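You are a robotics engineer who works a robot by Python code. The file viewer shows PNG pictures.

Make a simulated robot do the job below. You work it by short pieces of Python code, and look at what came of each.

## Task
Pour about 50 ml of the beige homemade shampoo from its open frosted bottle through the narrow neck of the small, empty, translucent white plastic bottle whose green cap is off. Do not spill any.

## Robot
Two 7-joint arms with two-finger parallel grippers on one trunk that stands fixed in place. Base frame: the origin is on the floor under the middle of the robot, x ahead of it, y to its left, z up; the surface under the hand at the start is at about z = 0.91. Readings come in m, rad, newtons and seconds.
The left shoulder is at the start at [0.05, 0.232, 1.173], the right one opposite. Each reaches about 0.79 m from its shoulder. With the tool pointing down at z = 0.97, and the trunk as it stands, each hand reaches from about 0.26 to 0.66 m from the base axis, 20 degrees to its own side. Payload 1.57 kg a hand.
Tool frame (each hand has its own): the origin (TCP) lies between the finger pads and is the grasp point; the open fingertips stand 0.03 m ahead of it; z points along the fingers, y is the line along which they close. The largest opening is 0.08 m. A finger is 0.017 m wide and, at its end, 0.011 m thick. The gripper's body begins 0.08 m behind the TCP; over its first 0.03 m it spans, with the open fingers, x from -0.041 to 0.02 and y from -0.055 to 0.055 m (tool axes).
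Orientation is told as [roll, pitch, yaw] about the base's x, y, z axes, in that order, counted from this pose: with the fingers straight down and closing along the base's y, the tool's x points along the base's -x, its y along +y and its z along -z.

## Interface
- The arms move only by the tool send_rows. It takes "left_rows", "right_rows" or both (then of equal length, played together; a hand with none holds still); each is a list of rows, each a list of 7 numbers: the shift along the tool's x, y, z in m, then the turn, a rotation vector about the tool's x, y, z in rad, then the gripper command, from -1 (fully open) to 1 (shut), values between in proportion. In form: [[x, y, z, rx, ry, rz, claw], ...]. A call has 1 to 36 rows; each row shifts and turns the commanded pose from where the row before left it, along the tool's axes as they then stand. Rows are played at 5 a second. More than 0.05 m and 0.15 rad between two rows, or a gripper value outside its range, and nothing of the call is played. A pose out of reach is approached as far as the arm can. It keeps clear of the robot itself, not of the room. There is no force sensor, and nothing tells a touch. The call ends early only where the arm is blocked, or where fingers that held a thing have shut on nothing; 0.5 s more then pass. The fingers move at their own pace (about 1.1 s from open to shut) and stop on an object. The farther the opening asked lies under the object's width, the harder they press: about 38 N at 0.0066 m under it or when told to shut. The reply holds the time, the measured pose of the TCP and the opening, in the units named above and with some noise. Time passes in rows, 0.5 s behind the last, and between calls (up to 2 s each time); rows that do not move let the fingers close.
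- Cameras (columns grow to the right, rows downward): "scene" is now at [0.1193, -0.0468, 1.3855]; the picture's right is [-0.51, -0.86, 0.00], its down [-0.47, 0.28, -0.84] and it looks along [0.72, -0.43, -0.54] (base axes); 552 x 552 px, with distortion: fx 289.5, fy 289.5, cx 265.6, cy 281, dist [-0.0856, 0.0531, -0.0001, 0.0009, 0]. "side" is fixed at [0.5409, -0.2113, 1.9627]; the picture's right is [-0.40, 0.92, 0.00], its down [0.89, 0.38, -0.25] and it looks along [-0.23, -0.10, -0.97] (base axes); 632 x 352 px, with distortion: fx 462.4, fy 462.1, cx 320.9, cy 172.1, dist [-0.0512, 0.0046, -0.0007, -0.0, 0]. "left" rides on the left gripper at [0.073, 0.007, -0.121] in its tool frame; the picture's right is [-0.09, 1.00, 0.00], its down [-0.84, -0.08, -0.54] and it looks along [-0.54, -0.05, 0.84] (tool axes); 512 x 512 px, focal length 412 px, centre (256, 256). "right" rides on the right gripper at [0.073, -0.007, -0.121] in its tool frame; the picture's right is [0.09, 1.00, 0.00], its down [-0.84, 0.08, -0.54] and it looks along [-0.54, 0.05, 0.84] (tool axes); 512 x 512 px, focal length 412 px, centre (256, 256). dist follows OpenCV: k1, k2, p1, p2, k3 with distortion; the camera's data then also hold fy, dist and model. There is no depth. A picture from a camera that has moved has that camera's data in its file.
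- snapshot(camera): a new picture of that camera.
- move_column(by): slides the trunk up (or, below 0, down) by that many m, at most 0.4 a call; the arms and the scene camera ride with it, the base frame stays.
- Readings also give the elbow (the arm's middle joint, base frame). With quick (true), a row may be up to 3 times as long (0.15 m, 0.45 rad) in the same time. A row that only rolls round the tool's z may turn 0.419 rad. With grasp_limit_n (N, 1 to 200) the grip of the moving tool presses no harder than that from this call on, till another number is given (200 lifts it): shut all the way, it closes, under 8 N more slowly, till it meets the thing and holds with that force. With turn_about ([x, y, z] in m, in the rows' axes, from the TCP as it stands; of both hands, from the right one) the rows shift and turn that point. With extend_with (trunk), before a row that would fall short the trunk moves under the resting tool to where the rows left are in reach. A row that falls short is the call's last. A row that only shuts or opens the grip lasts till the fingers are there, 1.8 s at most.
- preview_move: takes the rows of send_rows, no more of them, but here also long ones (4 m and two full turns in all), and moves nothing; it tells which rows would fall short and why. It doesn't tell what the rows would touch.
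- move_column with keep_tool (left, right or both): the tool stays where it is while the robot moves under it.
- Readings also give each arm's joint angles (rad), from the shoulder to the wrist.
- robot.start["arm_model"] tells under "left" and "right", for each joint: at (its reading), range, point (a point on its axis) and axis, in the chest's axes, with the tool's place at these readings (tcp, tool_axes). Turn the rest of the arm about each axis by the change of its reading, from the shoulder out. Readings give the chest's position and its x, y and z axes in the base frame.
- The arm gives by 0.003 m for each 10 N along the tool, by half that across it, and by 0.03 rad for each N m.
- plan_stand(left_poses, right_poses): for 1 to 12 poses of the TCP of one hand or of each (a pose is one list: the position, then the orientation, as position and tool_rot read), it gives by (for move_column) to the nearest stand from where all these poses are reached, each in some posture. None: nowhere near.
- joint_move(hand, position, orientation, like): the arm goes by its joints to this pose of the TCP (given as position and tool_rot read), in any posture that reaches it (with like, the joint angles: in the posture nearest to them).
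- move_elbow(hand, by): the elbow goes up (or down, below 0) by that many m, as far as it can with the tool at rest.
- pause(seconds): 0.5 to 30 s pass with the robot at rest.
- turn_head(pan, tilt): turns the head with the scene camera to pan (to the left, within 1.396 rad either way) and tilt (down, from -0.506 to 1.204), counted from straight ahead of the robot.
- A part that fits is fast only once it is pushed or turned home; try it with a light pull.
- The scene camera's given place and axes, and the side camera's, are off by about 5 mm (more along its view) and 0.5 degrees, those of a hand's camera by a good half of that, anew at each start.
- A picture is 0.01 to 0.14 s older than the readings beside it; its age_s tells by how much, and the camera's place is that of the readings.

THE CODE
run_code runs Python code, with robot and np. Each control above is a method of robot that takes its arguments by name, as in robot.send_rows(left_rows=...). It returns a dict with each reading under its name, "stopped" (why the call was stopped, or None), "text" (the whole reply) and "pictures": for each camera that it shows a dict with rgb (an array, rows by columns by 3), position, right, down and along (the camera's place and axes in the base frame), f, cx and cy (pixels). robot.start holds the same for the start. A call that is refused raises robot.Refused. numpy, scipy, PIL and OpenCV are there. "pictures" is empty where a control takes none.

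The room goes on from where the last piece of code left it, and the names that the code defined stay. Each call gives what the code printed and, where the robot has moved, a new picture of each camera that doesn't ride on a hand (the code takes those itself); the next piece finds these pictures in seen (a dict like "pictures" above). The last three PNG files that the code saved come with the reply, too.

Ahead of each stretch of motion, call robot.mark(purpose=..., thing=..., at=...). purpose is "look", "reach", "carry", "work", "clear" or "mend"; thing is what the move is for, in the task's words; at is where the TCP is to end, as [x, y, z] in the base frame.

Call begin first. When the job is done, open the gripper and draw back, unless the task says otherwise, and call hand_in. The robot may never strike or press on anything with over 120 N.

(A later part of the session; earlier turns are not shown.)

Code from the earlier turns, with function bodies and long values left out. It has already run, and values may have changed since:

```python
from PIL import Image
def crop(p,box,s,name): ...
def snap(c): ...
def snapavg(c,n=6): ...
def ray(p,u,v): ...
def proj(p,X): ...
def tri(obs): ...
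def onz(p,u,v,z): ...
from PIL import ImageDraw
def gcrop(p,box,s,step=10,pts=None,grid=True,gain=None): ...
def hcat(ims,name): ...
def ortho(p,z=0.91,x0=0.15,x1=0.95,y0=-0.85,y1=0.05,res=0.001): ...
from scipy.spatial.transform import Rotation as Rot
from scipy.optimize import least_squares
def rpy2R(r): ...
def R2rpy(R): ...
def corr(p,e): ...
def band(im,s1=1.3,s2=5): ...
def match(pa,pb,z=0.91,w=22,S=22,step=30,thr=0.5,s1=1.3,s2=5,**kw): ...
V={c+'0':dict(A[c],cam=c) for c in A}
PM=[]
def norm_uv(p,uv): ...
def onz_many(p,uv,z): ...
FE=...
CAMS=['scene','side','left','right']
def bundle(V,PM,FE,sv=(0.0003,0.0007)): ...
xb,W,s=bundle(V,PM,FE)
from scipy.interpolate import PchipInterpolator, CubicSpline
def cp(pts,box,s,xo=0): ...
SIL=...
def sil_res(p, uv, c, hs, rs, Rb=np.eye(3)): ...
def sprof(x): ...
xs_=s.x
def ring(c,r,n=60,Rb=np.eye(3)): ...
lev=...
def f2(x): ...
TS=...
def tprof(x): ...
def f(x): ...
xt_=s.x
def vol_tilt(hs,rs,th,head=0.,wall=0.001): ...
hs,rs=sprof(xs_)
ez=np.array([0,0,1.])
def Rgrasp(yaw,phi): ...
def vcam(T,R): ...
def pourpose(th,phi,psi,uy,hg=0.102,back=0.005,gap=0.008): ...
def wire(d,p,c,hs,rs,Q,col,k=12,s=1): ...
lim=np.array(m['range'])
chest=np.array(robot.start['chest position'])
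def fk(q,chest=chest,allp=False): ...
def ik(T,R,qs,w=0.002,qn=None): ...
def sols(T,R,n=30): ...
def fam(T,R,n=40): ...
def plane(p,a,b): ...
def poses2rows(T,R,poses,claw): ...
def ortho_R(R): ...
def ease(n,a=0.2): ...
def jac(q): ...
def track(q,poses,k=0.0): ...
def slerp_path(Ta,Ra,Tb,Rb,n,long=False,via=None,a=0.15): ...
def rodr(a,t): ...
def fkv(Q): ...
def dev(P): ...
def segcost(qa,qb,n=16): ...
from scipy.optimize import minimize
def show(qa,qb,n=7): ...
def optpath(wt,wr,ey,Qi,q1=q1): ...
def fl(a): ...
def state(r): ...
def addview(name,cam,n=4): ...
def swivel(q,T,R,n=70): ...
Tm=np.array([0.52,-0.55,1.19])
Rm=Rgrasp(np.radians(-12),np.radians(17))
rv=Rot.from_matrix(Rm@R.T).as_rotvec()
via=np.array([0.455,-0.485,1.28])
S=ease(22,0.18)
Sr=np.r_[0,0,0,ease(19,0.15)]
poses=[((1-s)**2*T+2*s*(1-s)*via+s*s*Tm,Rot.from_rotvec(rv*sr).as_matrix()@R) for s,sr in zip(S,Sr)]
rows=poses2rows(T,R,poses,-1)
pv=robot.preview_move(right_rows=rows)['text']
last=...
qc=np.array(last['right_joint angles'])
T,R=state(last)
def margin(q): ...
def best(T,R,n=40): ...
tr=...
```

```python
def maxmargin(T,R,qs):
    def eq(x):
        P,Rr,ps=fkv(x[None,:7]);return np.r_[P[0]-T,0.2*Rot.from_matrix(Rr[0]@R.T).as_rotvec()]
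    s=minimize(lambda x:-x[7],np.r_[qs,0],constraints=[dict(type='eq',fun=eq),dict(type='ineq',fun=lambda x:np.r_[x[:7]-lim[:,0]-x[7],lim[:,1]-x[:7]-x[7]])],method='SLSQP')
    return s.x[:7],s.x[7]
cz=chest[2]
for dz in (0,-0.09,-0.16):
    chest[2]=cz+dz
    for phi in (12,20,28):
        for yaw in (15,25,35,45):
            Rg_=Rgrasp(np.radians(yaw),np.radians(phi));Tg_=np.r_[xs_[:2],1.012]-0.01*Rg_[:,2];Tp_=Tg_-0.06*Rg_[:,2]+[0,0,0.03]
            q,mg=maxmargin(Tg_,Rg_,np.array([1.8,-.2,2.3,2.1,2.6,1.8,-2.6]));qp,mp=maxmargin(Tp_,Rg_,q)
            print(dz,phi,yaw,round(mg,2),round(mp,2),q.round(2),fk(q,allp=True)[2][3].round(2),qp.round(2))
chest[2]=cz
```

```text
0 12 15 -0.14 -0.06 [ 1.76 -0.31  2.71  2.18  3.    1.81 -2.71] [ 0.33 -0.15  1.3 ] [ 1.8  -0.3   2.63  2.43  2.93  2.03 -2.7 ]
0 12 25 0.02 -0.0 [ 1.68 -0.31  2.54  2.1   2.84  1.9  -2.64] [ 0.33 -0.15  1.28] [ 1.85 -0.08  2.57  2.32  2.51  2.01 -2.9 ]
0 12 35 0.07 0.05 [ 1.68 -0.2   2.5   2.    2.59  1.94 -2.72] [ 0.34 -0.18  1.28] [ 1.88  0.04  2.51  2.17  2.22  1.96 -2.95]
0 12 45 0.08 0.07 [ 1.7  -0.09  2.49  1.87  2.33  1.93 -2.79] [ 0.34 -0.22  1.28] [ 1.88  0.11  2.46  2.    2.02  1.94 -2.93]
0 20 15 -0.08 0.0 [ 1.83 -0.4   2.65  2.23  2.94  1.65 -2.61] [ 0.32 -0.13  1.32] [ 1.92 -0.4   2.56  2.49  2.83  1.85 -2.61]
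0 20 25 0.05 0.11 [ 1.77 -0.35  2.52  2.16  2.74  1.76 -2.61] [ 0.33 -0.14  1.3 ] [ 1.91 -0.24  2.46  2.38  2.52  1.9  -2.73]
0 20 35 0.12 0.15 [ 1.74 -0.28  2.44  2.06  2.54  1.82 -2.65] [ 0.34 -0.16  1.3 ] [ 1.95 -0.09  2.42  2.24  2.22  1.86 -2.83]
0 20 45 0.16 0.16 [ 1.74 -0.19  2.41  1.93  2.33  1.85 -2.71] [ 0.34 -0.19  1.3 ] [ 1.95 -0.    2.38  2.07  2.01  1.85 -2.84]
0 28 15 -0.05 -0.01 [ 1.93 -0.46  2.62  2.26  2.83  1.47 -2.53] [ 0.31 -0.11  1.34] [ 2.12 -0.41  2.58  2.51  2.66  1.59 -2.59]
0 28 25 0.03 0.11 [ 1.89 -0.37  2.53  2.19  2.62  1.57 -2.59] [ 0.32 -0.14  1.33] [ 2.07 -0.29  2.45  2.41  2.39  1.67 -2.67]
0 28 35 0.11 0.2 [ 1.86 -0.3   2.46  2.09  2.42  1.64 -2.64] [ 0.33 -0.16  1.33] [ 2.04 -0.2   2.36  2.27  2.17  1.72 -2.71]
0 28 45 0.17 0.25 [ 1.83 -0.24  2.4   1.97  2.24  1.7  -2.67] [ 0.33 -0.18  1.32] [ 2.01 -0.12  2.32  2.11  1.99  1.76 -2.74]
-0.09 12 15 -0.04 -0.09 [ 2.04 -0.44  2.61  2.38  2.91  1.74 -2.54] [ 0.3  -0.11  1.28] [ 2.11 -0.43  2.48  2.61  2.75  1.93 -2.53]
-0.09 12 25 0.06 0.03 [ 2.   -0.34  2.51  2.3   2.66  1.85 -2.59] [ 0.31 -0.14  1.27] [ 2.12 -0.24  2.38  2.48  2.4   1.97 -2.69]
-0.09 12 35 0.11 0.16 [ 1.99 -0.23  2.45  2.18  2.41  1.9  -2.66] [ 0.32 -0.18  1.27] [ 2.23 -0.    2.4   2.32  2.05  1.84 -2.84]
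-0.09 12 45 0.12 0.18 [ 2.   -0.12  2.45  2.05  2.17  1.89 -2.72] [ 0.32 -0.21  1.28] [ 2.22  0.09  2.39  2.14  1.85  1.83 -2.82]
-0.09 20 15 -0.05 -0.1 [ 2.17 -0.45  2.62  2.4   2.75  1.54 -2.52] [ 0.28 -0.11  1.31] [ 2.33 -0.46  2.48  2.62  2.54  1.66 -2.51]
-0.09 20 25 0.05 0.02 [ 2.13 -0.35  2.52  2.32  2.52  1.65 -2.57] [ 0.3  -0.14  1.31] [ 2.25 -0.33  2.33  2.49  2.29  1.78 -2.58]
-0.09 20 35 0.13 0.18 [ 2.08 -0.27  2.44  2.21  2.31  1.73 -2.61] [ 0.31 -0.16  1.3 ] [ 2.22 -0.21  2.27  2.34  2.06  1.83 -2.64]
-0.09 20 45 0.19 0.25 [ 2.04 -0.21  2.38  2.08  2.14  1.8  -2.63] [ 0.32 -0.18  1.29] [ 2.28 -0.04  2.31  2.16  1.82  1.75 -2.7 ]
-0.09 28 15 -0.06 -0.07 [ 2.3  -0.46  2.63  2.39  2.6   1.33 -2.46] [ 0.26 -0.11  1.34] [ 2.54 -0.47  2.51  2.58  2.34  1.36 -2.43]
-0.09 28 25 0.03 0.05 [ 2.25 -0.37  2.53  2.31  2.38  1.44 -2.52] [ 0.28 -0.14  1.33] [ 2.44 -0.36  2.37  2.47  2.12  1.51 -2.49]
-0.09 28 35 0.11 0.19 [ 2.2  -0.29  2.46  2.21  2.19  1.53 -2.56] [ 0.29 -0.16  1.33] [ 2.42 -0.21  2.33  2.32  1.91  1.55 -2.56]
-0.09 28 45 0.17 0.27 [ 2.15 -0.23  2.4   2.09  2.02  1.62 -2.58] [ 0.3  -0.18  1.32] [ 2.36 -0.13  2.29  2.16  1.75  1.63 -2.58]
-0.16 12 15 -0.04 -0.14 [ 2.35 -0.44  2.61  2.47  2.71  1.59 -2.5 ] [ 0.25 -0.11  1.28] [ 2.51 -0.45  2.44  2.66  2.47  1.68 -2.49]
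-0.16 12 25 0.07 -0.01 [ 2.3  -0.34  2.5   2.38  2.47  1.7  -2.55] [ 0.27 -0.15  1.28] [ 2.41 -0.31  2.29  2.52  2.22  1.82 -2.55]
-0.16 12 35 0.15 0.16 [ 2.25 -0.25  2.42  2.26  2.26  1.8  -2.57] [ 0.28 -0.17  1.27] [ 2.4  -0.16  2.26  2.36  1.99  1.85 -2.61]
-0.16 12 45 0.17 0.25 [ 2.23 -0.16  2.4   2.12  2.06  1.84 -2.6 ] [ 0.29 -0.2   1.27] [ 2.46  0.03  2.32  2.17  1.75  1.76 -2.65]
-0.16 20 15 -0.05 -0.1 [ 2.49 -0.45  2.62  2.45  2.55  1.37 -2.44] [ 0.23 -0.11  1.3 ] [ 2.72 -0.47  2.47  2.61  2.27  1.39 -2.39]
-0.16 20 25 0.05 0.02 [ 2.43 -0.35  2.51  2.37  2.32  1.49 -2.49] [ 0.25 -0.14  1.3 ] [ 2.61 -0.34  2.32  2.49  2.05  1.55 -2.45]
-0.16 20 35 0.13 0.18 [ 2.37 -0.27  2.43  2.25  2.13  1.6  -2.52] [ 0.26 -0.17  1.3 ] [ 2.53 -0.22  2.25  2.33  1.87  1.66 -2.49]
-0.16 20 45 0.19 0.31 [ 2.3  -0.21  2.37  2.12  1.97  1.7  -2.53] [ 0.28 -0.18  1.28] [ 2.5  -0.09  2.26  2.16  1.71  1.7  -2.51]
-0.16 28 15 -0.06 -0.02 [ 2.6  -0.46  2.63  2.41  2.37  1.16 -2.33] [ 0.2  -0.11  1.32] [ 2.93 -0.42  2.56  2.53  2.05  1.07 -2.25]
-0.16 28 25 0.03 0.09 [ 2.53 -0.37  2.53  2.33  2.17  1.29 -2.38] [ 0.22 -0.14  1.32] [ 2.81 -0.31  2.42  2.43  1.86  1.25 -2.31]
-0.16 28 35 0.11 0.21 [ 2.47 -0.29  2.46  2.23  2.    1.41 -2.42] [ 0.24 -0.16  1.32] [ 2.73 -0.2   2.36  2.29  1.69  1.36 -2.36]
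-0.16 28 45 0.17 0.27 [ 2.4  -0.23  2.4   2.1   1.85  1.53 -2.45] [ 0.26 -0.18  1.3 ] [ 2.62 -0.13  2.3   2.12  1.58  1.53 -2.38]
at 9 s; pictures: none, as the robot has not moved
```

```python
YAW=np.radians(45);PHI=np.radians(18);Rg=Rgrasp(YAW,PHI)
Tg=np.r_[xs_[:2],1.012]-0.010*Rg[:,2]
Tpre=np.r_[xs_[:2],1.012]-0.088*Rg[:,2]+[0,0,0.018]
T,R=state(last)
S=ease(18,0.22);rv=Rot.from_matrix(Rg@R.T).as_rotvec();via=np.array([0.43,-0.42,1.14])
poses=[((1-s)**2*T+2*s*(1-s)*via+s*s*Tpre,Rot.from_rotvec(rv*s).as_matrix()@R) for s in S]
rows=poses2rows(T,R,poses,-1)
Ta,Ra=pourpose(np.radians(45),PHI,np.radians(35),np.radians(57),gap=0.03)[:2];Tb,Rb=pourpose(np.radians(78),PHI,np.radians(35),np.radians(57))[:2]
more=slerp_path(Tpre,Rg,Tg,Rg,3,a=.01)+slerp_path(Tg,Rg,Ta,Ra,11,via=np.array([0.42,-0.4,1.15]),a=.01)+slerp_path(Ta,Ra,Tb,Rb,4,a=.01)
pv=robot.preview_move(right_rows=poses2rows(T,R,poses+more,-1))['text'];print(pv)
q=qc
for t,r in poses[1::3]+more[::2]:
    q,mg=maxmargin(t,r,q);print(t.round(3),round(mg,2),q.round(2),fk(q,allp=True)[2][3].round(2))
if pv.startswith('every row'):
    robot.mark(purpose='reach',thing='open frosted bottle of beige homemade shampoo',at=fl(Tg))
    last=robot.send_rows(right_rows=rows);print(last['text'])
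    p=addview('right3','right');crop(p,(0,0,512,512),2,'a.png')
```

```text
every row is in reach
[ 0.513 -0.542  1.184] 0.43 [ 2.17  0.11  2.14  1.83  2.43  1.24 -2.2 ] [ 0.3  -0.28  1.42]
[ 0.484 -0.495  1.166] 0.47 [ 2.11  0.07  2.1   1.96  2.39  1.52 -2.27] [ 0.31 -0.27  1.4 ]
[ 0.457 -0.44   1.14 ] 0.37 [ 2.17  0.15  2.2   2.05  2.2   1.64 -2.52] [ 0.3  -0.29  1.41]
[ 0.436 -0.386  1.112] 0.28 [ 2.14  0.19  2.28  2.09  2.05  1.72 -2.72] [ 0.3 -0.3  1.4]
[ 0.422 -0.332  1.08 ] 0.16 [ 2.    0.13  2.34  2.08  2.    1.85 -2.84] [ 0.32 -0.29  1.37]
[ 0.417 -0.299  1.059] 0.1 [ 1.91  0.07  2.38  2.05  1.99  1.91 -2.9 ] [ 0.33 -0.27  1.34]
[ 0.434 -0.28   1.043] 0.13 [ 1.86  0.01  2.43  2.01  2.08  1.87 -2.87] [ 0.34 -0.25  1.33]
[ 0.469 -0.244  1.015] 0.14 [ 1.73 -0.17  2.43  1.92  2.33  1.87 -2.73] [ 0.34 -0.2   1.29]
[ 0.459 -0.299  1.056] 0.23 [ 1.9  -0.13  2.33  2.06  2.24  1.78 -2.75] [ 0.33 -0.21  1.34]
[ 0.464 -0.353  1.081] 0.29 [ 2.   -0.11  2.24  2.09  2.21  1.63 -2.71] [ 0.32 -0.21  1.37]
[ 0.485 -0.404  1.089] 0.31 [ 2.06 -0.09  2.22  2.02  2.21  1.39 -2.69] [ 0.32 -0.22  1.39]
[ 0.521 -0.453  1.081] 0.33 [ 2.03 -0.07  2.23  1.86  2.28  1.13 -2.66] [ 0.32 -0.23  1.38]
[ 0.573 -0.499  1.057] 0.35 [ 1.89 -0.06  2.22  1.6   2.39  0.85 -2.58] [ 0.33 -0.23  1.34]
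[ 0.602 -0.522  1.043] 0.34 [ 1.81 -0.06  2.22  1.41  2.36  0.56 -2.58] [ 0.34 -0.23  1.32]
[ 0.599 -0.526  1.048] 0.29 [ 1.83 -0.11  2.26  1.39  2.28  0.3  -2.71] [ 0.34 -0.21  1.32]
time: 12.9
left_position: [0.3473, -0.0123, 1.2897]
left_tool_rot: [-0.002, -0.001, 0.003]
left_grip_width: 0.0799
left_joint angles: [2.136, 0.152, -1.433, 1.491, -1.016, 1.81, -1.691]
left_elbow: [0.2971, 0.2576, 1.4239]
right_position: [0.4155, -0.2954, 1.0591]
right_tool_rot: [-0.009, 1.258, -2.363]
right_grip_width: 0.0798
right_joint angles: [1.854, 0.012, 2.342, 2.058, 2.039, 1.974, -2.875]
right_elbow: [0.335, -0.2491, 1.3321]
right joints allow a turn about the tool's z of: [5.934, 0.0]
trunk travel left (down, up): [-0.431, 0.012]
chest position: [0.0005, 0.0003, 1.2615]
chest axes: [[1.0, 0.0, -0.0001], [0.0, 1.0, 0.0], [0.0001, 0.0, 1.0]]
head pan, tilt: [-0.532, 0.574]
at 13 s; pictures: scene, side, a.png
```

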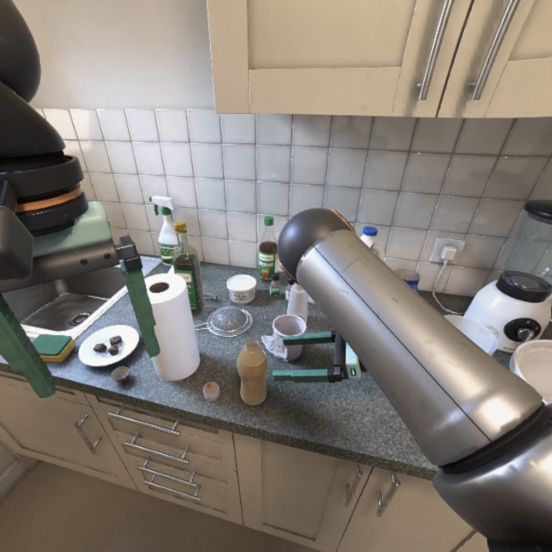

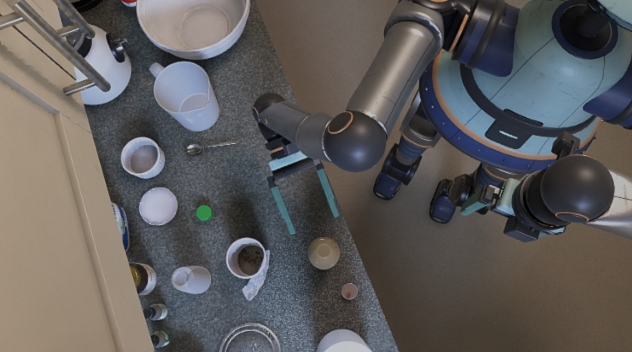

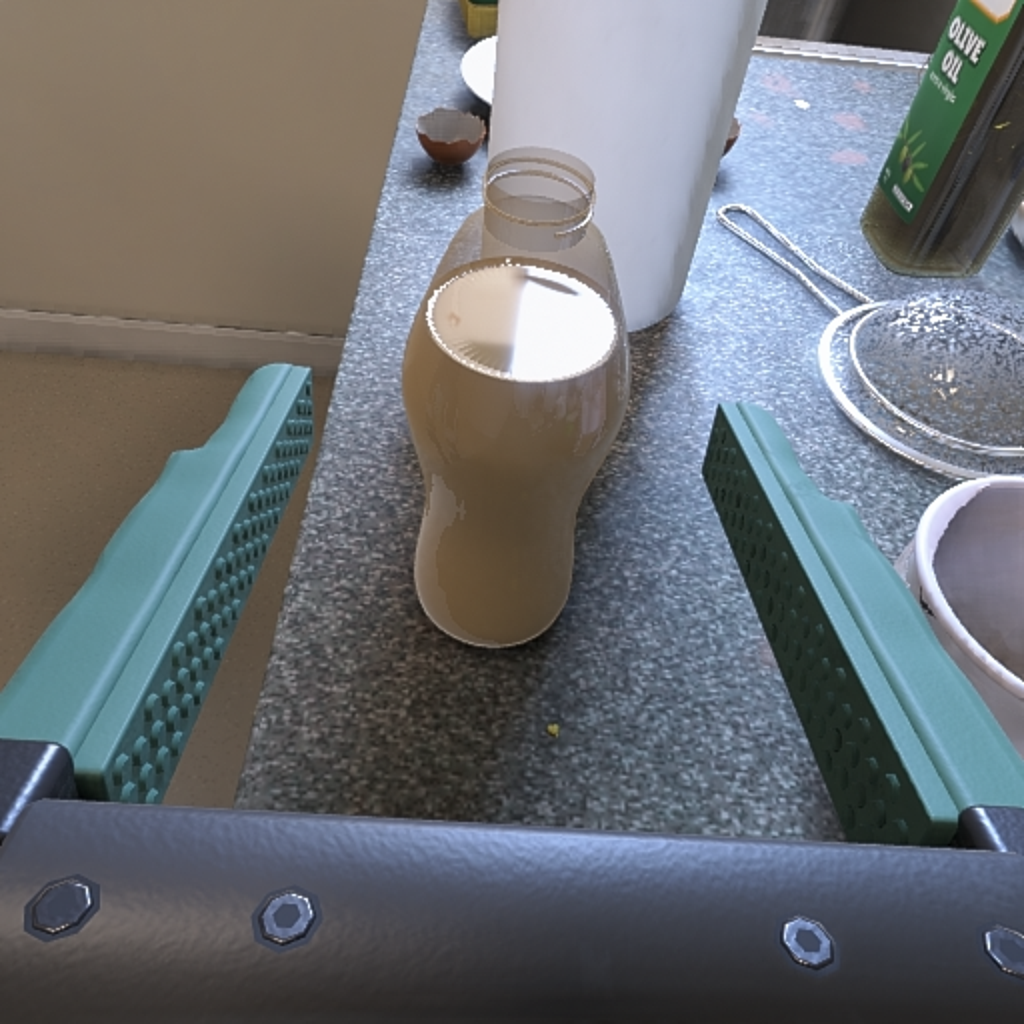

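```python
V.pop('right1',None)
def cv(n): return corr(V[n],xb[6*CAMS.index(V[n]['cam']):][:6])
def addmatch(a,b,S=10,**kw):
    ms=match(cv(a),cv(b),S=S,thr=0.5,step=24,**kw)
    if len(ms)<3: print(a,b,'none');return
    d=np.array([m_[3] for m_ in ms]);X=np.array([m_[2] for m_ in ms])
    ok=np.linalg.norm(d-np.median(d,0),axis=1)<0.002
    idx=np.where(ok)[0];idx=idx[::max(1,len(idx)//40)]
    PM.append((a,b,np.array([m_[0] for m_ in ms])[idx],np.array([m_[1] for m_ in ms])[idx]));print(a,b,len(ms),ok.sum(),np.median(d,0)*1000)
for a,b in [('right0','right2'),('side0','right2'),('right0','right3'),('side0','right3'),('left0','right3'),('scene1','side0'),('scene1','right0')]: addmatch(a,b)
FE['jar'].append(('right2',244.5,233.5));FE['smouth'].append(('right3',270,86))
xb,W,s=bundle(V,PM,FE)
print(xb[:24].reshape(4,6)*1000,xb[24],np.std(s.fun));print(list(V));print(xb[25:].reshape(-1,6)*1000)
for n,ob in FE.items(): print(n,tri([(W[a],u,v) for a,u,v in ob]))
for n in ('right2','right3'):
    p=V[n];print(p['R'].T@(p['position']-p['T']),(p['R'].T@np.c_[p['right'],p['down'],p['along']]).ravel())
hcat([gcrop(V['right3'],(195,65,325,195),7),gcrop(V['right3'],(195,195,325,330),7)],'a.png')
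hcat([gcrop(V['right2'],(85,255,175,380),8)],'b.png')
```

```text
right0 right2 40 33 [2.6332 5.4784 0.    ]
side0 right2 13 10 [2.9185 5.0106 0.    ]
right0 right3 23 19 [1.8388 6.1838 0.    ]
side0 right3 23 23 [1.8864 5.7805 0.    ]
left0 right3 17 17 [1.9432 6.5549 0.    ]
scene1 side0 184 184 [-0.122  -0.0866  0.    ]
scene1 right0 152 149 [ 0.0544 -0.09    0.    ]
[[ 4.0758 -0.6551  0.3341  0.4664  9.1824  1.7164]
 [ 0.6443  2.4821  5.7884 -4.9714 -2.7808 -1.3123]
 [ 2.323   0.468   4.4372 -0.8828  2.4223 -2.8906]
 [-1.4278 -0.3252 -2.082   4.3534  6.2757  1.5318]] 0.0006699977949714486 0.6061615169609703
['scene0', 'side0', 'left0', 'right0', 'scene1', 'right2', 'right3']
[[ 0.1172 -0.0188 -0.1756 -0.0233 -0.2088  0.0596]
 [ 0.0036  0.0133  0.0099 -0.0469 -0.0273 -0.0131]
 [ 0.0382  0.0087  0.0235 -0.029   0.0765 -0.0896]
 [ 0.0617 -0.103   0.2094  0.0076 -0.1102  0.8188]
 [-0.0958  0.0151  0.1765  0.0279  0.2893 -0.0426]
 [ 0.2012 -0.4678  0.0879  0.6847  1.1815  0.0117]
 [-0.3127  0.7335 -0.3418 -0.5317 -0.7086 -0.7617]]
smouth (array([ 0.4763, -0.2356,  1.0732]), [0.001, 0.0004, 0.0006, 0.001, 0.0014])
tmouth (array([ 0.6359, -0.4721,  1.0411]), [0.0012, 0.0016, 0.0017])
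gcap (array([ 0.4963, -0.5218,  0.9268]), [0.0005, 0.0003, 0.0008])
cup (array([ 0.548 , -0.3782,  0.9981]), [0.0006, 0.0007, 0.0008])
towel (array([ 0.6535, -0.1144,  1.1413]), [0.0, 0.0])
jar (array([ 0.6862, -0.5854,  1.008 ]), [0.0005, 0.0008, 0.0003])
ramekin (array([ 0.4392, -0.7067,  0.9553]), [0.0015, 0.0014, 0.0014])
[ 0.0717 -0.0084 -0.1217] [ 0.092  -0.8362 -0.5405  0.9958  0.0783  0.0483  0.002  -0.5426  0.8399]
[ 0.0748 -0.008  -0.1193] [ 0.0912 -0.8378 -0.5383  0.9958  0.0765  0.0497 -0.0004 -0.5406  0.8413]
at 13 s; pictures: a.png, b.png
```

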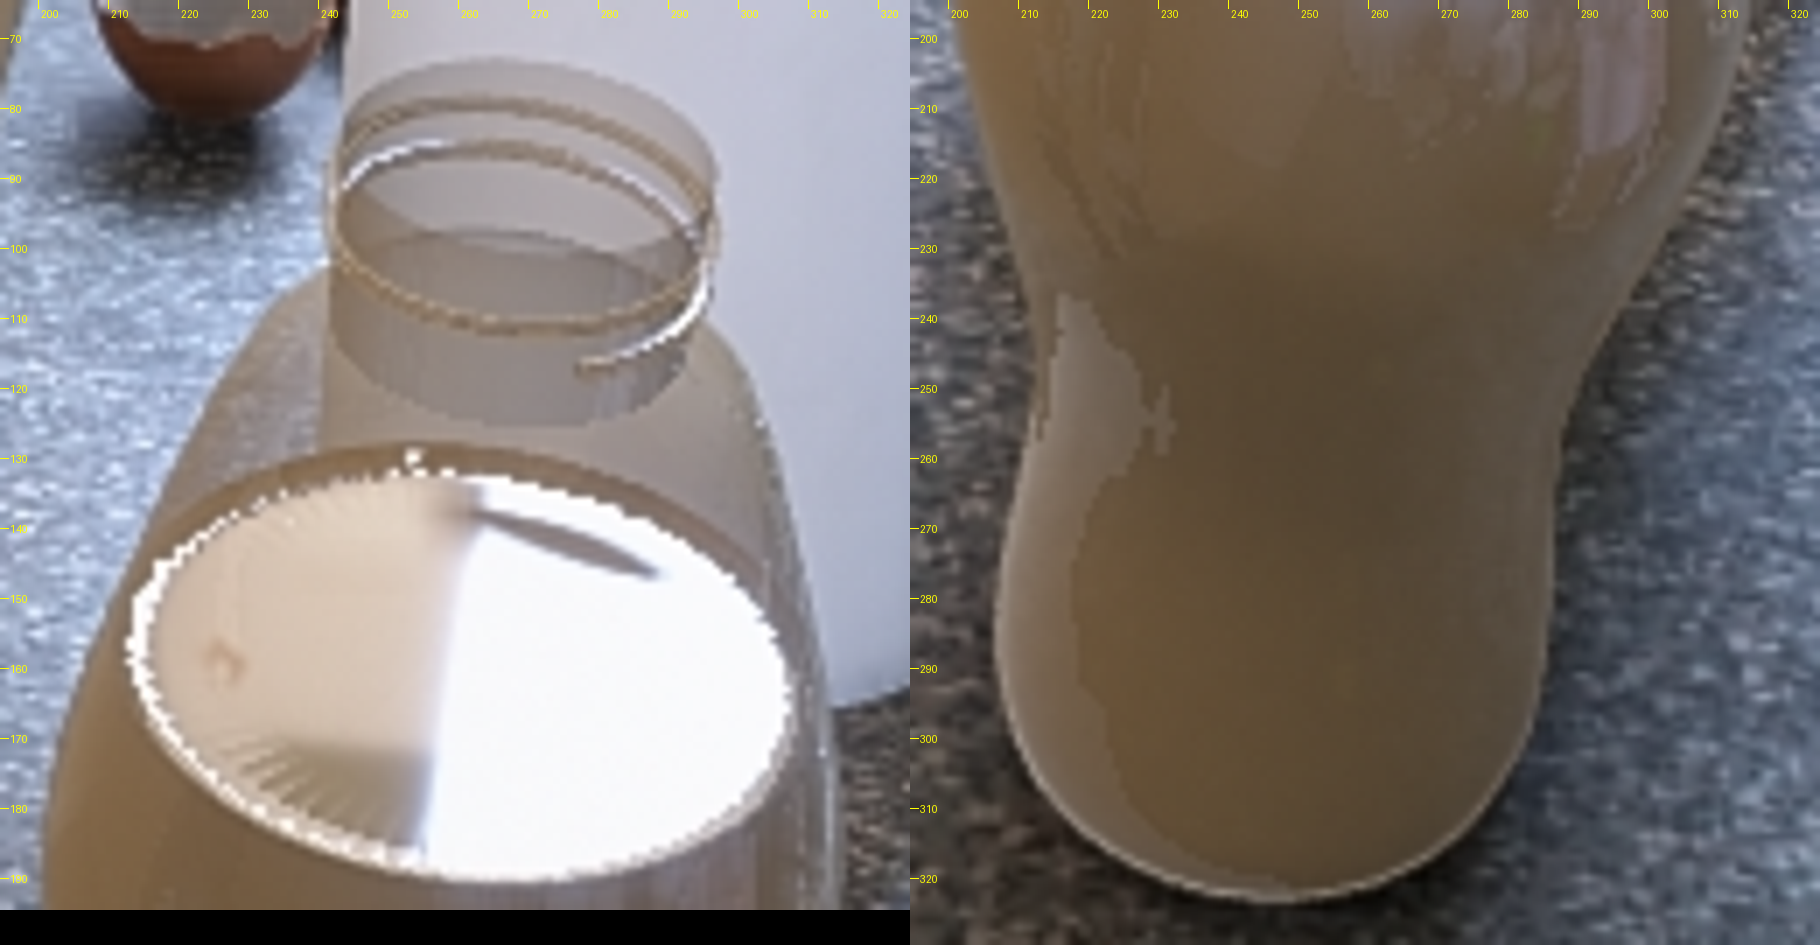

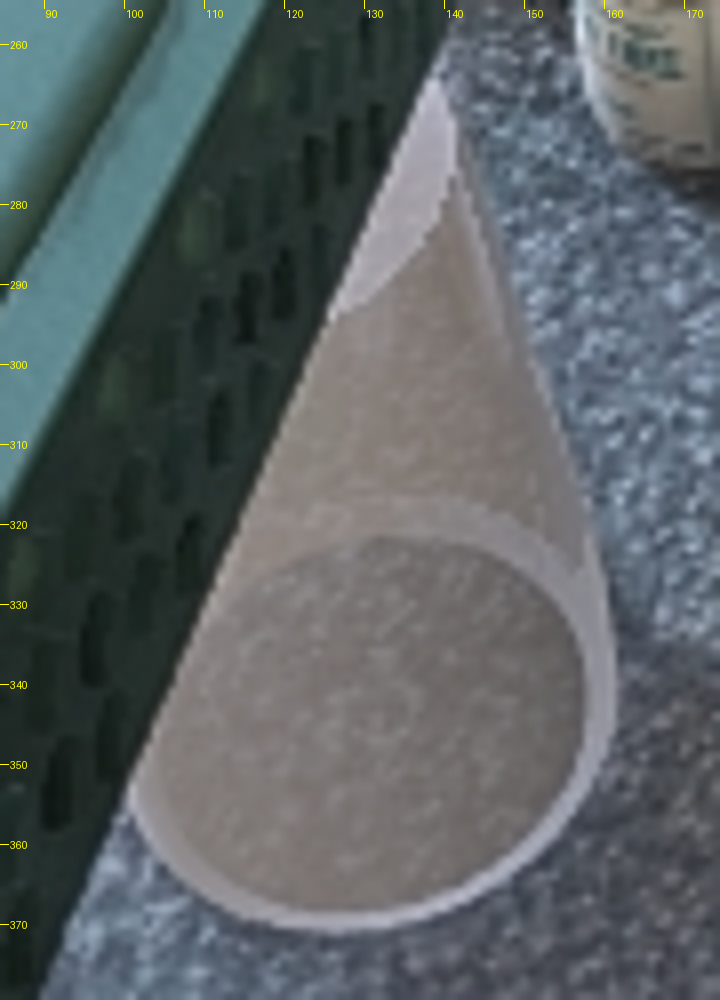

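```python
FE['smouth'][-1]=('right3',270.3,87.5)
xb,W,s=bundle(V,PM,FE,sv=(0.001,0.0012))
print(xb[:24].reshape(4,6)*1000,xb[24],np.std(s.fun));print(xb[25:].reshape(-1,6)*1000)
ZC=0.91+xb[24]
SIL['right3']=np.r_[cp([(343,130),(370,88),(430,64),(500,58),(590,72),(670,108),(712,160),(712,315),(742,360),(772,440),(800,540),(822,650),(834,750),(838,850),(328,265),(275,300),(225,380),(170,490),(115,600),(72,705),(45,800),(41,880)],(195,65),7),
 cp([(962,60),(995,180),(1025,290),(1033,370),(1025,440),(1005,530),(993,630),(1000,720),(1040,805),(1110,862),(1200,895),(1280,904),(1380,892),(1460,845),(1520,765),(1545,670),(1553,560),(1560,450),(1585,370),(1640,280),(1700,170),(1742,60)],(195,195),7,910)]
mouth3=cp([(370,88),(430,64),(500,58),(590,72),(670,108),(712,160),(400,218),(450,240),(540,258),(630,250),(680,228)],(195,65),7)
neck3=cp([(332,320),(370,372),(450,412),(540,427),(620,415),(680,378),(500,230),(580,238)],(195,65),7)
lev['right3']=cp([(128,640),(170,555),(280,492),(450,469),(620,505),(740,585),(792,690),(760,800),(650,865),(510,883),(350,852),(220,785),(150,710)],(195,65),7)
kn=np.array([0,0.004,0.012,0.025,0.04,0.052,0.064,0.076,0.088,0.1,0.112,0.124,0.136])
def sprof(x):
    H=x[2]; hs=np.linspace(0,H,330); hn=x[17]
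    rs=PchipInterpolator(np.r_[kn,hn-0.0045,hn],np.r_[x[3:16],x[18],x[16]])(np.minimum(hs,hn))
    return hs,rs
def circ(p,uv,c,z,r): return np.linalg.norm(onz_many(p,uv,z)[:,:2]-c,axis=1)-r
def f(x):
    hs,rs=sprof(x)
    return np.concatenate([sil_res(W[n],uv,np.r_[x[:2],ZC],hs,rs)/(0.0002 if n=='right3' else 0.0007) for n,uv in SIL.items()]+[np.diff(x[4:16],3)/0.003,[(x[4]-x[3]-0.002)/0.002],circ(W['right3'],mouth3,x[:2],ZC+x[2],x[16])/0.0003,circ(W['right3'],neck3,x[:2],ZC+x[17],x[16])/0.0004]+[circ(W[n],uv,x[:2],ZC+x[19],x[20])/(0.0003 if n=='right3' else 0.001) for n,uv in lev.items()])
s=least_squares(f,np.r_[0.4763,-0.2356,0.162,np.interp(kn,hs,rs),.0125,0.149,.018,.125,.026],x_scale=0.001,diff_step=1e-4)
xS=s.x;print(xS,np.std(s.fun));hs,rs=sprof(xS);hl=xS[19]
print('bulge',hs[rs.argmax()],rs.max(),'r at level',np.interp(hl,hs,rs),'vol',np.trapezoid(np.pi*(rs[hs<hl]-.001)**2,hs[hs<hl])*1e6)
for t in range(56,82,2): print(t,round(vol_tilt(hs,rs,np.radians(t)),1),end='; ')
T,R=state(last)
print();print(R.T@(np.r_[xS[:2],1.012]-T))
for n in ('right2','right3'):
    p=W[n];print(p['R'].T@(p['position']-p['T']),(p['R'].T@np.c_[p['right'],p['down'],p['along']]).ravel())
im=Image.fromarray(W['right3']['rgb']).resize((1024,1024),Image.BICUBIC);d=ImageDraw.Draw(im);wire(d,W['right3'],np.r_[xS[:2],ZC],hs,rs,np.eye(3),'red',k=25,s=2);im.crop((350,100,700,700)).resize((700,1200)).save('a.png')
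```

```text
[[ 5.63   -0.3546  0.8888  0.5748  8.724   1.1073]
 [ 0.5994  1.0316  7.3283 -5.0312 -3.5044 -1.9429]
 [ 0.4881 -0.4382  4.1764 -0.9543  2.5345 -3.4386]
 [-1.3886 -0.1333 -2.4782  4.1217  6.305   0.5394]] 0.0010389027745618807 0.5810190057957036
[[ 0.45   -0.1279 -0.278  -0.0299 -0.378   0.1839]
 [ 0.0377  0.0634  0.133  -0.1394 -0.1    -0.0566]
 [ 0.1    -0.0901  0.2498 -0.0921  0.235  -0.3075]
 [-0.7236 -0.9377  0.6146  0.4685 -0.1237  0.9999]
 [-0.1519  0.1053  0.2993  0.0468  0.6097 -0.1512]
 [ 0.7887 -0.4535  0.0432  0.1834  1.471  -0.0343]
 [-0.3303  1.6295 -0.8618 -0.2915 -0.6828 -0.8924]]
[ 0.4755 -0.2366  0.1635  0.0268  0.0293  0.029   0.0277  0.0258  0.0251  0.0259  0.0282  0.0303  0.0322  0.0305  0.027   0.0224  0.0123  0.1516  0.0177
  0.1234  0.0248] 1.0157601006742143
bulge 0.09988050799048341 0.032168333589304016 r at level 0.02717817405413965 vol 289.3622969641959
56 309.3; 58 305.6; 60 301.3; 62 296.4; 64 290.9; 66 284.7; 68 277.7; 70 269.7; 72 260.7; 74 250.0; 76 235.8; 78 216.3; 80 194.3; 
[-0.019   0.0011  0.0944]
[ 0.0734 -0.0092 -0.1235] [ 0.0957 -0.8387 -0.5362  0.9954  0.078   0.0557 -0.0048 -0.539   0.8423]
[ 0.0752 -0.0097 -0.1229] [ 0.0945 -0.8398 -0.5346  0.9955  0.077   0.055  -0.005  -0.5374  0.8433]
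at 13 s; pictures: a.png
```

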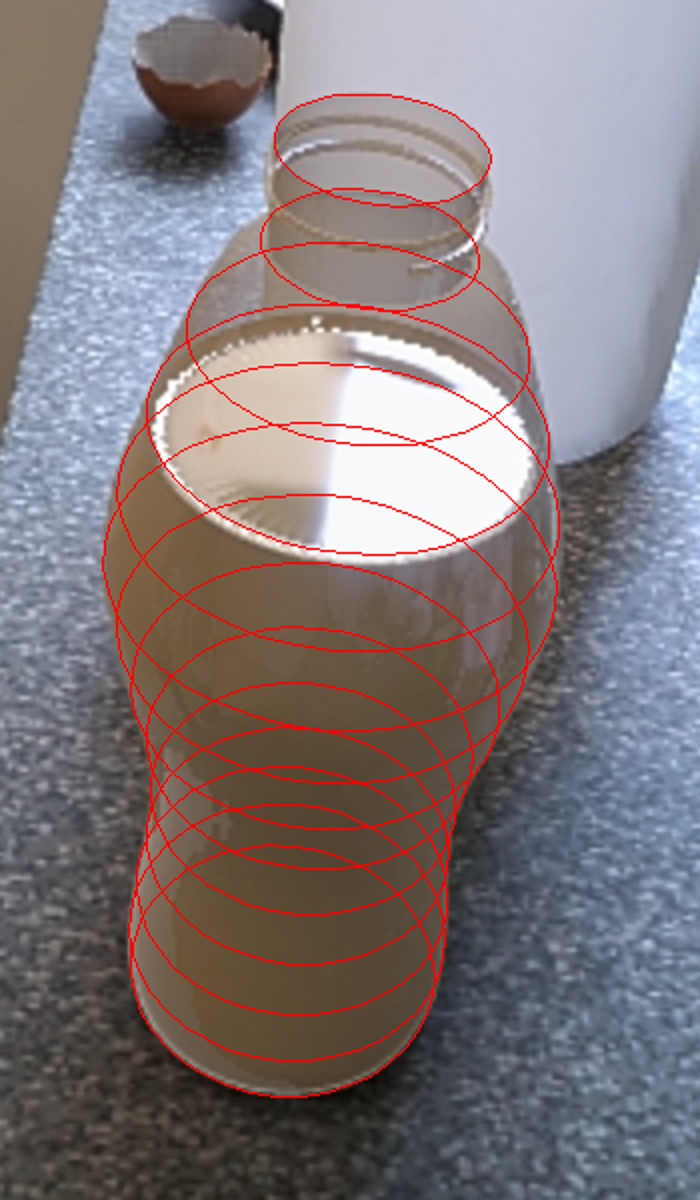

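```python
TS['right2']=cp([(455,125),(490,240),(545,400),(597,550),(616,660),(607,740),(560,830),(470,900),(340,934),(230,912),(160,860)],(85,255),8)
def f(x):
    h_,r_=tprof(x)
    return np.concatenate([sil_res(W[n],uv,np.r_[x[:2],ZC],h_,r_)/(0.0003 if n=='right2' else 0.0007) for n,uv in TS.items()]+[[(x[7]-.02)/.004,(x[8]-.012)/.002,(x[4]-x[3]-0.002)/0.002]])
s=least_squares(f,xt_,x_scale=.001,diff_step=1e-4);xt_=s.x;print(xt_,np.std(s.fun))
HG=0.1005;DZ=0.009
def clear_to_target(X):
    h_,r_=tprof(xt_);rho=np.linalg.norm(X[:,:2]-xt_[:2],axis=1);z=X[:,2]-ZC
    d=np.hypot(rho[:,None]-r_[None],z[:,None]-h_[None]).min(1)
    ins=(z<h_[-1])&(rho<np.interp(z,h_,r_));return np.where(ins,-d,d).min()
def fingers(w=0.063):
    return np.array([[x,sg*(w/2+t),z] for sg in(-1,1) for z in np.linspace(-.08,.03,23) for x in(-.01,0,.01) for t in (0,.011 if z>-.002 else .016)])
for psi in (30,36):
  for th in (55,62,68,76):
    uy=np.radians(57);u=np.array([np.cos(uy),np.sin(uy),0]);Q=Rot.from_rotvec(np.cross(ez,u)*np.radians(th)).as_matrix()
    lip=np.r_[xt_[:2],ZC+xt_[2]+0.009]-0.005*u;base=lip-Q@(xS[2]*ez+xS[16]*u)
    Rp=Q@Rgrasp(uy-np.pi/2+np.radians(psi),PHI);Tp=base+Q@ez*HG-DZ*Rp[:,2]
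    B=np.vstack([ring(base+Q@ez*h,r,40,Q) for h,r in zip(hs[::4],rs[::4])])
    print(psi,th,'bottle',round(clear_to_target(B),4),'finger',round(clear_to_target(Tp+fingers()@Rp.T),4),proj(vcam(Tp,Rp),[lip,np.r_[xt_[:2],ZC+xt_[2]]+0.0145*u,np.r_[xt_[:2],ZC+.02]]).round().tolist())
Tg=np.r_[xS[:2],ZC+HG]-DZ*Rg[:,2]+0.0007*Rg[:,1]
T,R=state(last)
poses=slerp_path(T,R,Tg,Rg,8,via=Tg-0.045*Rg[:,2]+[0,0,0.002],a=0.35)
rows=poses2rows(T,R,poses,-1)
pv=robot.preview_move(right_rows=rows)['text'];print(pv)
if pv.startswith('every row'):
    robot.mark(purpose='reach',thing='open frosted bottle of beige homemade shampoo',at=fl(Tg))
    last=robot.send_rows(right_rows=rows);print(last['text']);print(Tg,R2rpy(Rg))
    p=addview('right4','right')
    im=Image.fromarray(p['rgb']).resize((1024,1024),Image.BICUBIC);d=ImageDraw.Draw(im);wire(d,cv('right4'),np.r_[xS[:2],ZC],[0.004,0.1,xS[2]],[xS[4],xS[12],xS[16]],np.eye(3),'red',k=1,s=2);im.save('a.png')
```

```text
[ 0.6338 -0.471   0.1332  0.0276  0.0306  0.0231  0.0145  0.0176  0.012 ] 1.1145476239240015
30 55 bottle 0.0004 finger 0.0078 [[237.0, 51.0], [176.0, -17.0], [35.0, 128.0]]
30 62 bottle 0.0017 finger 0.0156 [[237.0, 51.0], [180.0, -26.0], [14.0, 95.0]]
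30 68 bottle 0.0027 finger 0.0219 [[237.0, 51.0], [185.0, -33.0], [-5.0, 64.0]]
30 76 bottle 0.0043 finger 0.0291 [[237.0, 51.0], [192.0, -40.0], [-31.0, 17.0]]
36 55 bottle 0.0004 finger 0.0086 [[240.0, 49.0], [185.0, -20.0], [58.0, 117.0]]
36 62 bottle 0.0017 finger 0.0163 [[240.0, 49.0], [189.0, -29.0], [39.0, 84.0]]
36 68 bottle 0.0027 finger 0.0225 [[240.0, 49.0], [193.0, -35.0], [23.0, 53.0]]
36 76 bottle 0.0043 finger 0.0302 [[240.0, 49.0], [199.0, -43.0], [2.0, 8.0]]
every row is in reach
time: 14.8
left_position: [0.3472, -0.0123, 1.2897]
left_tool_rot: [-0.002, -0.001, 0.003]
left_grip_width: 0.0799
left_joint angles: [2.136, 0.152, -1.433, 1.489, -1.016, 1.812, -1.693]
left_elbow: [0.2971, 0.2576, 1.4239]
right_position: [0.472, -0.2415, 1.014]
right_tool_rot: [-0.009, 1.258, -2.363]
right_grip_width: 0.0798
right_joint angles: [1.77, -0.12, 2.491, 1.911, 2.278, 1.813, -2.768]
right_elbow: [0.3414, -0.2112, 1.3057]
right joints allow a turn about the tool's z of: [5.76, -0.349]
trunk travel left (down, up): [-0.431, 0.012]
chest position: [0.0002, -0.0003, 1.2621]
chest axes: [[1.0, 0.0, -0.0001], [0.0, 1.0, 0.0001], [0.0001, -0.0001, 1.0]]
head pan, tilt: [-0.532, 0.574]
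[ 0.4699 -0.2432  1.0143] [ 0.      1.2566 -2.3562]
at 15 s; pictures: scene, side, a.png
```

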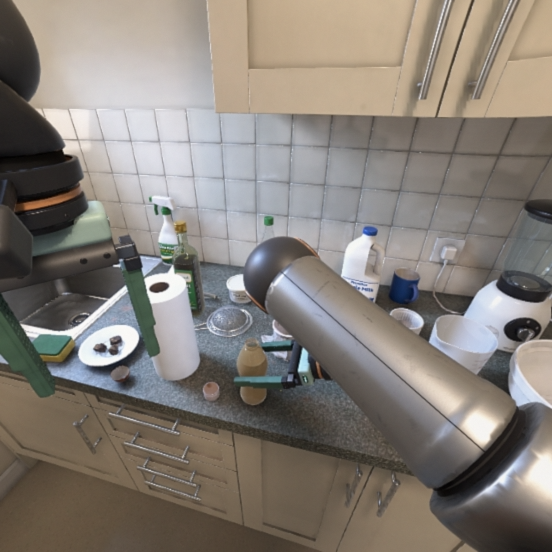

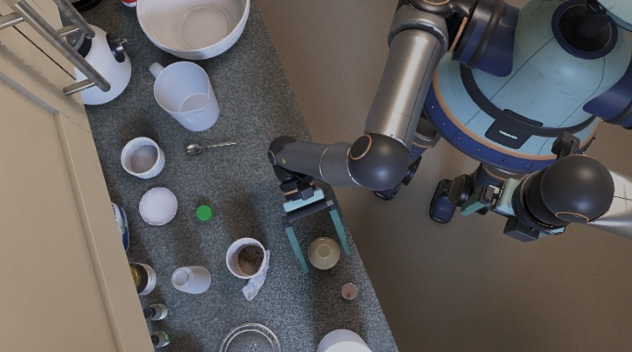

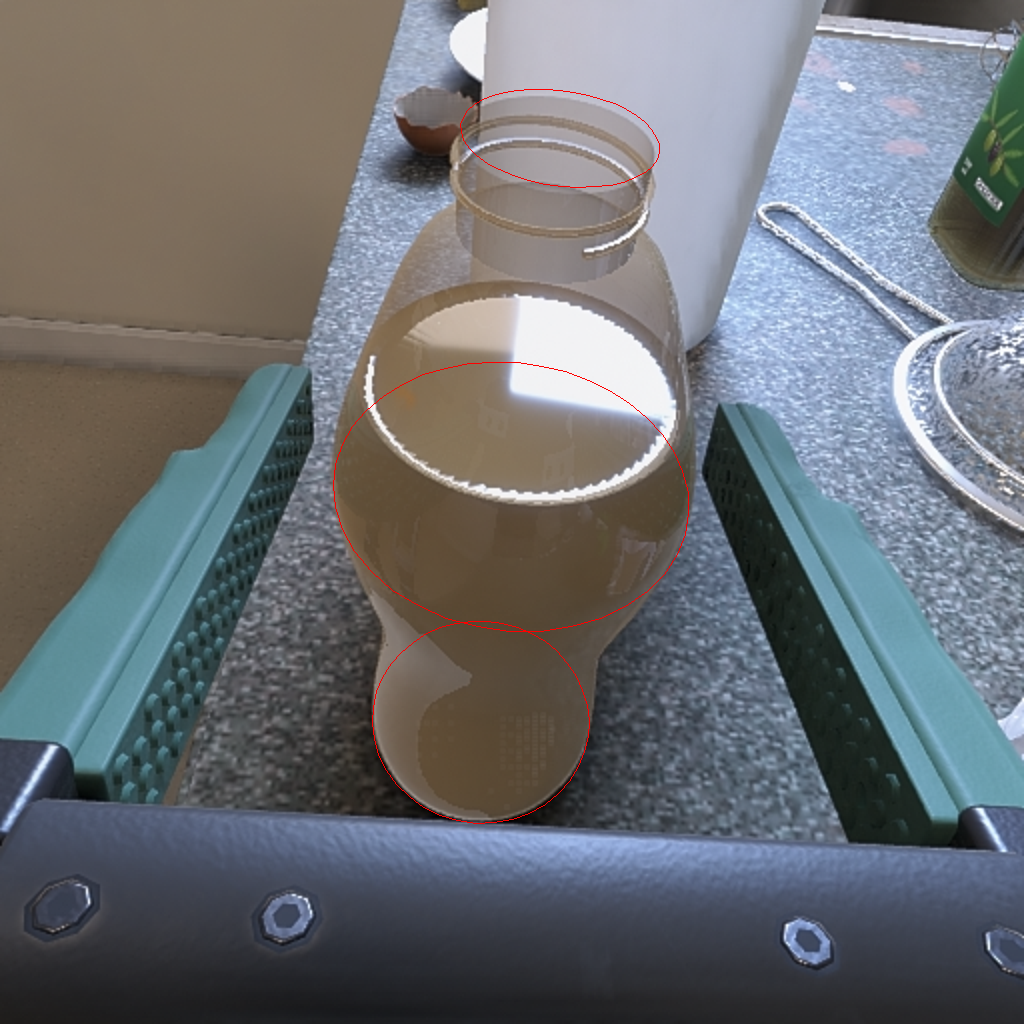

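```python
last=robot.send_rows(right_rows=[[0,0,0,0,0,0,1]],grasp_limit_n=28);print(last['text'])
Tgrasp,Rgrasped=state(last)
p=addview('right5','right')
hcat([gcrop(V['right4'],(160,35,360,260),5,step=20),gcrop(V['right5'],(160,35,360,260),5,step=20)],'a.png')
hcat([gcrop(V['right4'],(160,230,360,430),5,step=20),gcrop(V['right5'],(160,230,360,430),5,step=20)],'b.png')
```

```text
time: 16.3
left_position: [0.3472, -0.0123, 1.2898]
left_tool_rot: [-0.002, -0.001, 0.003]
left_grip_width: 0.0799
left_joint angles: [2.136, 0.152, -1.433, 1.489, -1.016, 1.81, -1.693]
left_elbow: [0.2971, 0.2576, 1.4239]
right_position: [0.472, -0.2413, 1.0139]
right_tool_rot: [-0.007, 1.258, -2.362]
right_grip_width: 0.0628
right_joint angles: [1.77, -0.12, 2.491, 1.911, 2.278, 1.813, -2.768]
right_elbow: [0.3414, -0.2112, 1.3057]
right joints allow a turn about the tool's z of: [5.76, -0.349]
trunk travel left (down, up): [-0.431, 0.012]
chest position: [0.0001, -0.0002, 1.2622]
chest axes: [[1.0, 0.0, 0.0], [0.0, 1.0, 0.0], [0.0, 0.0, 1.0]]
head pan, tilt: [-0.532, 0.574]
at 16 s; pictures: scene, side, a.png, b.png
```

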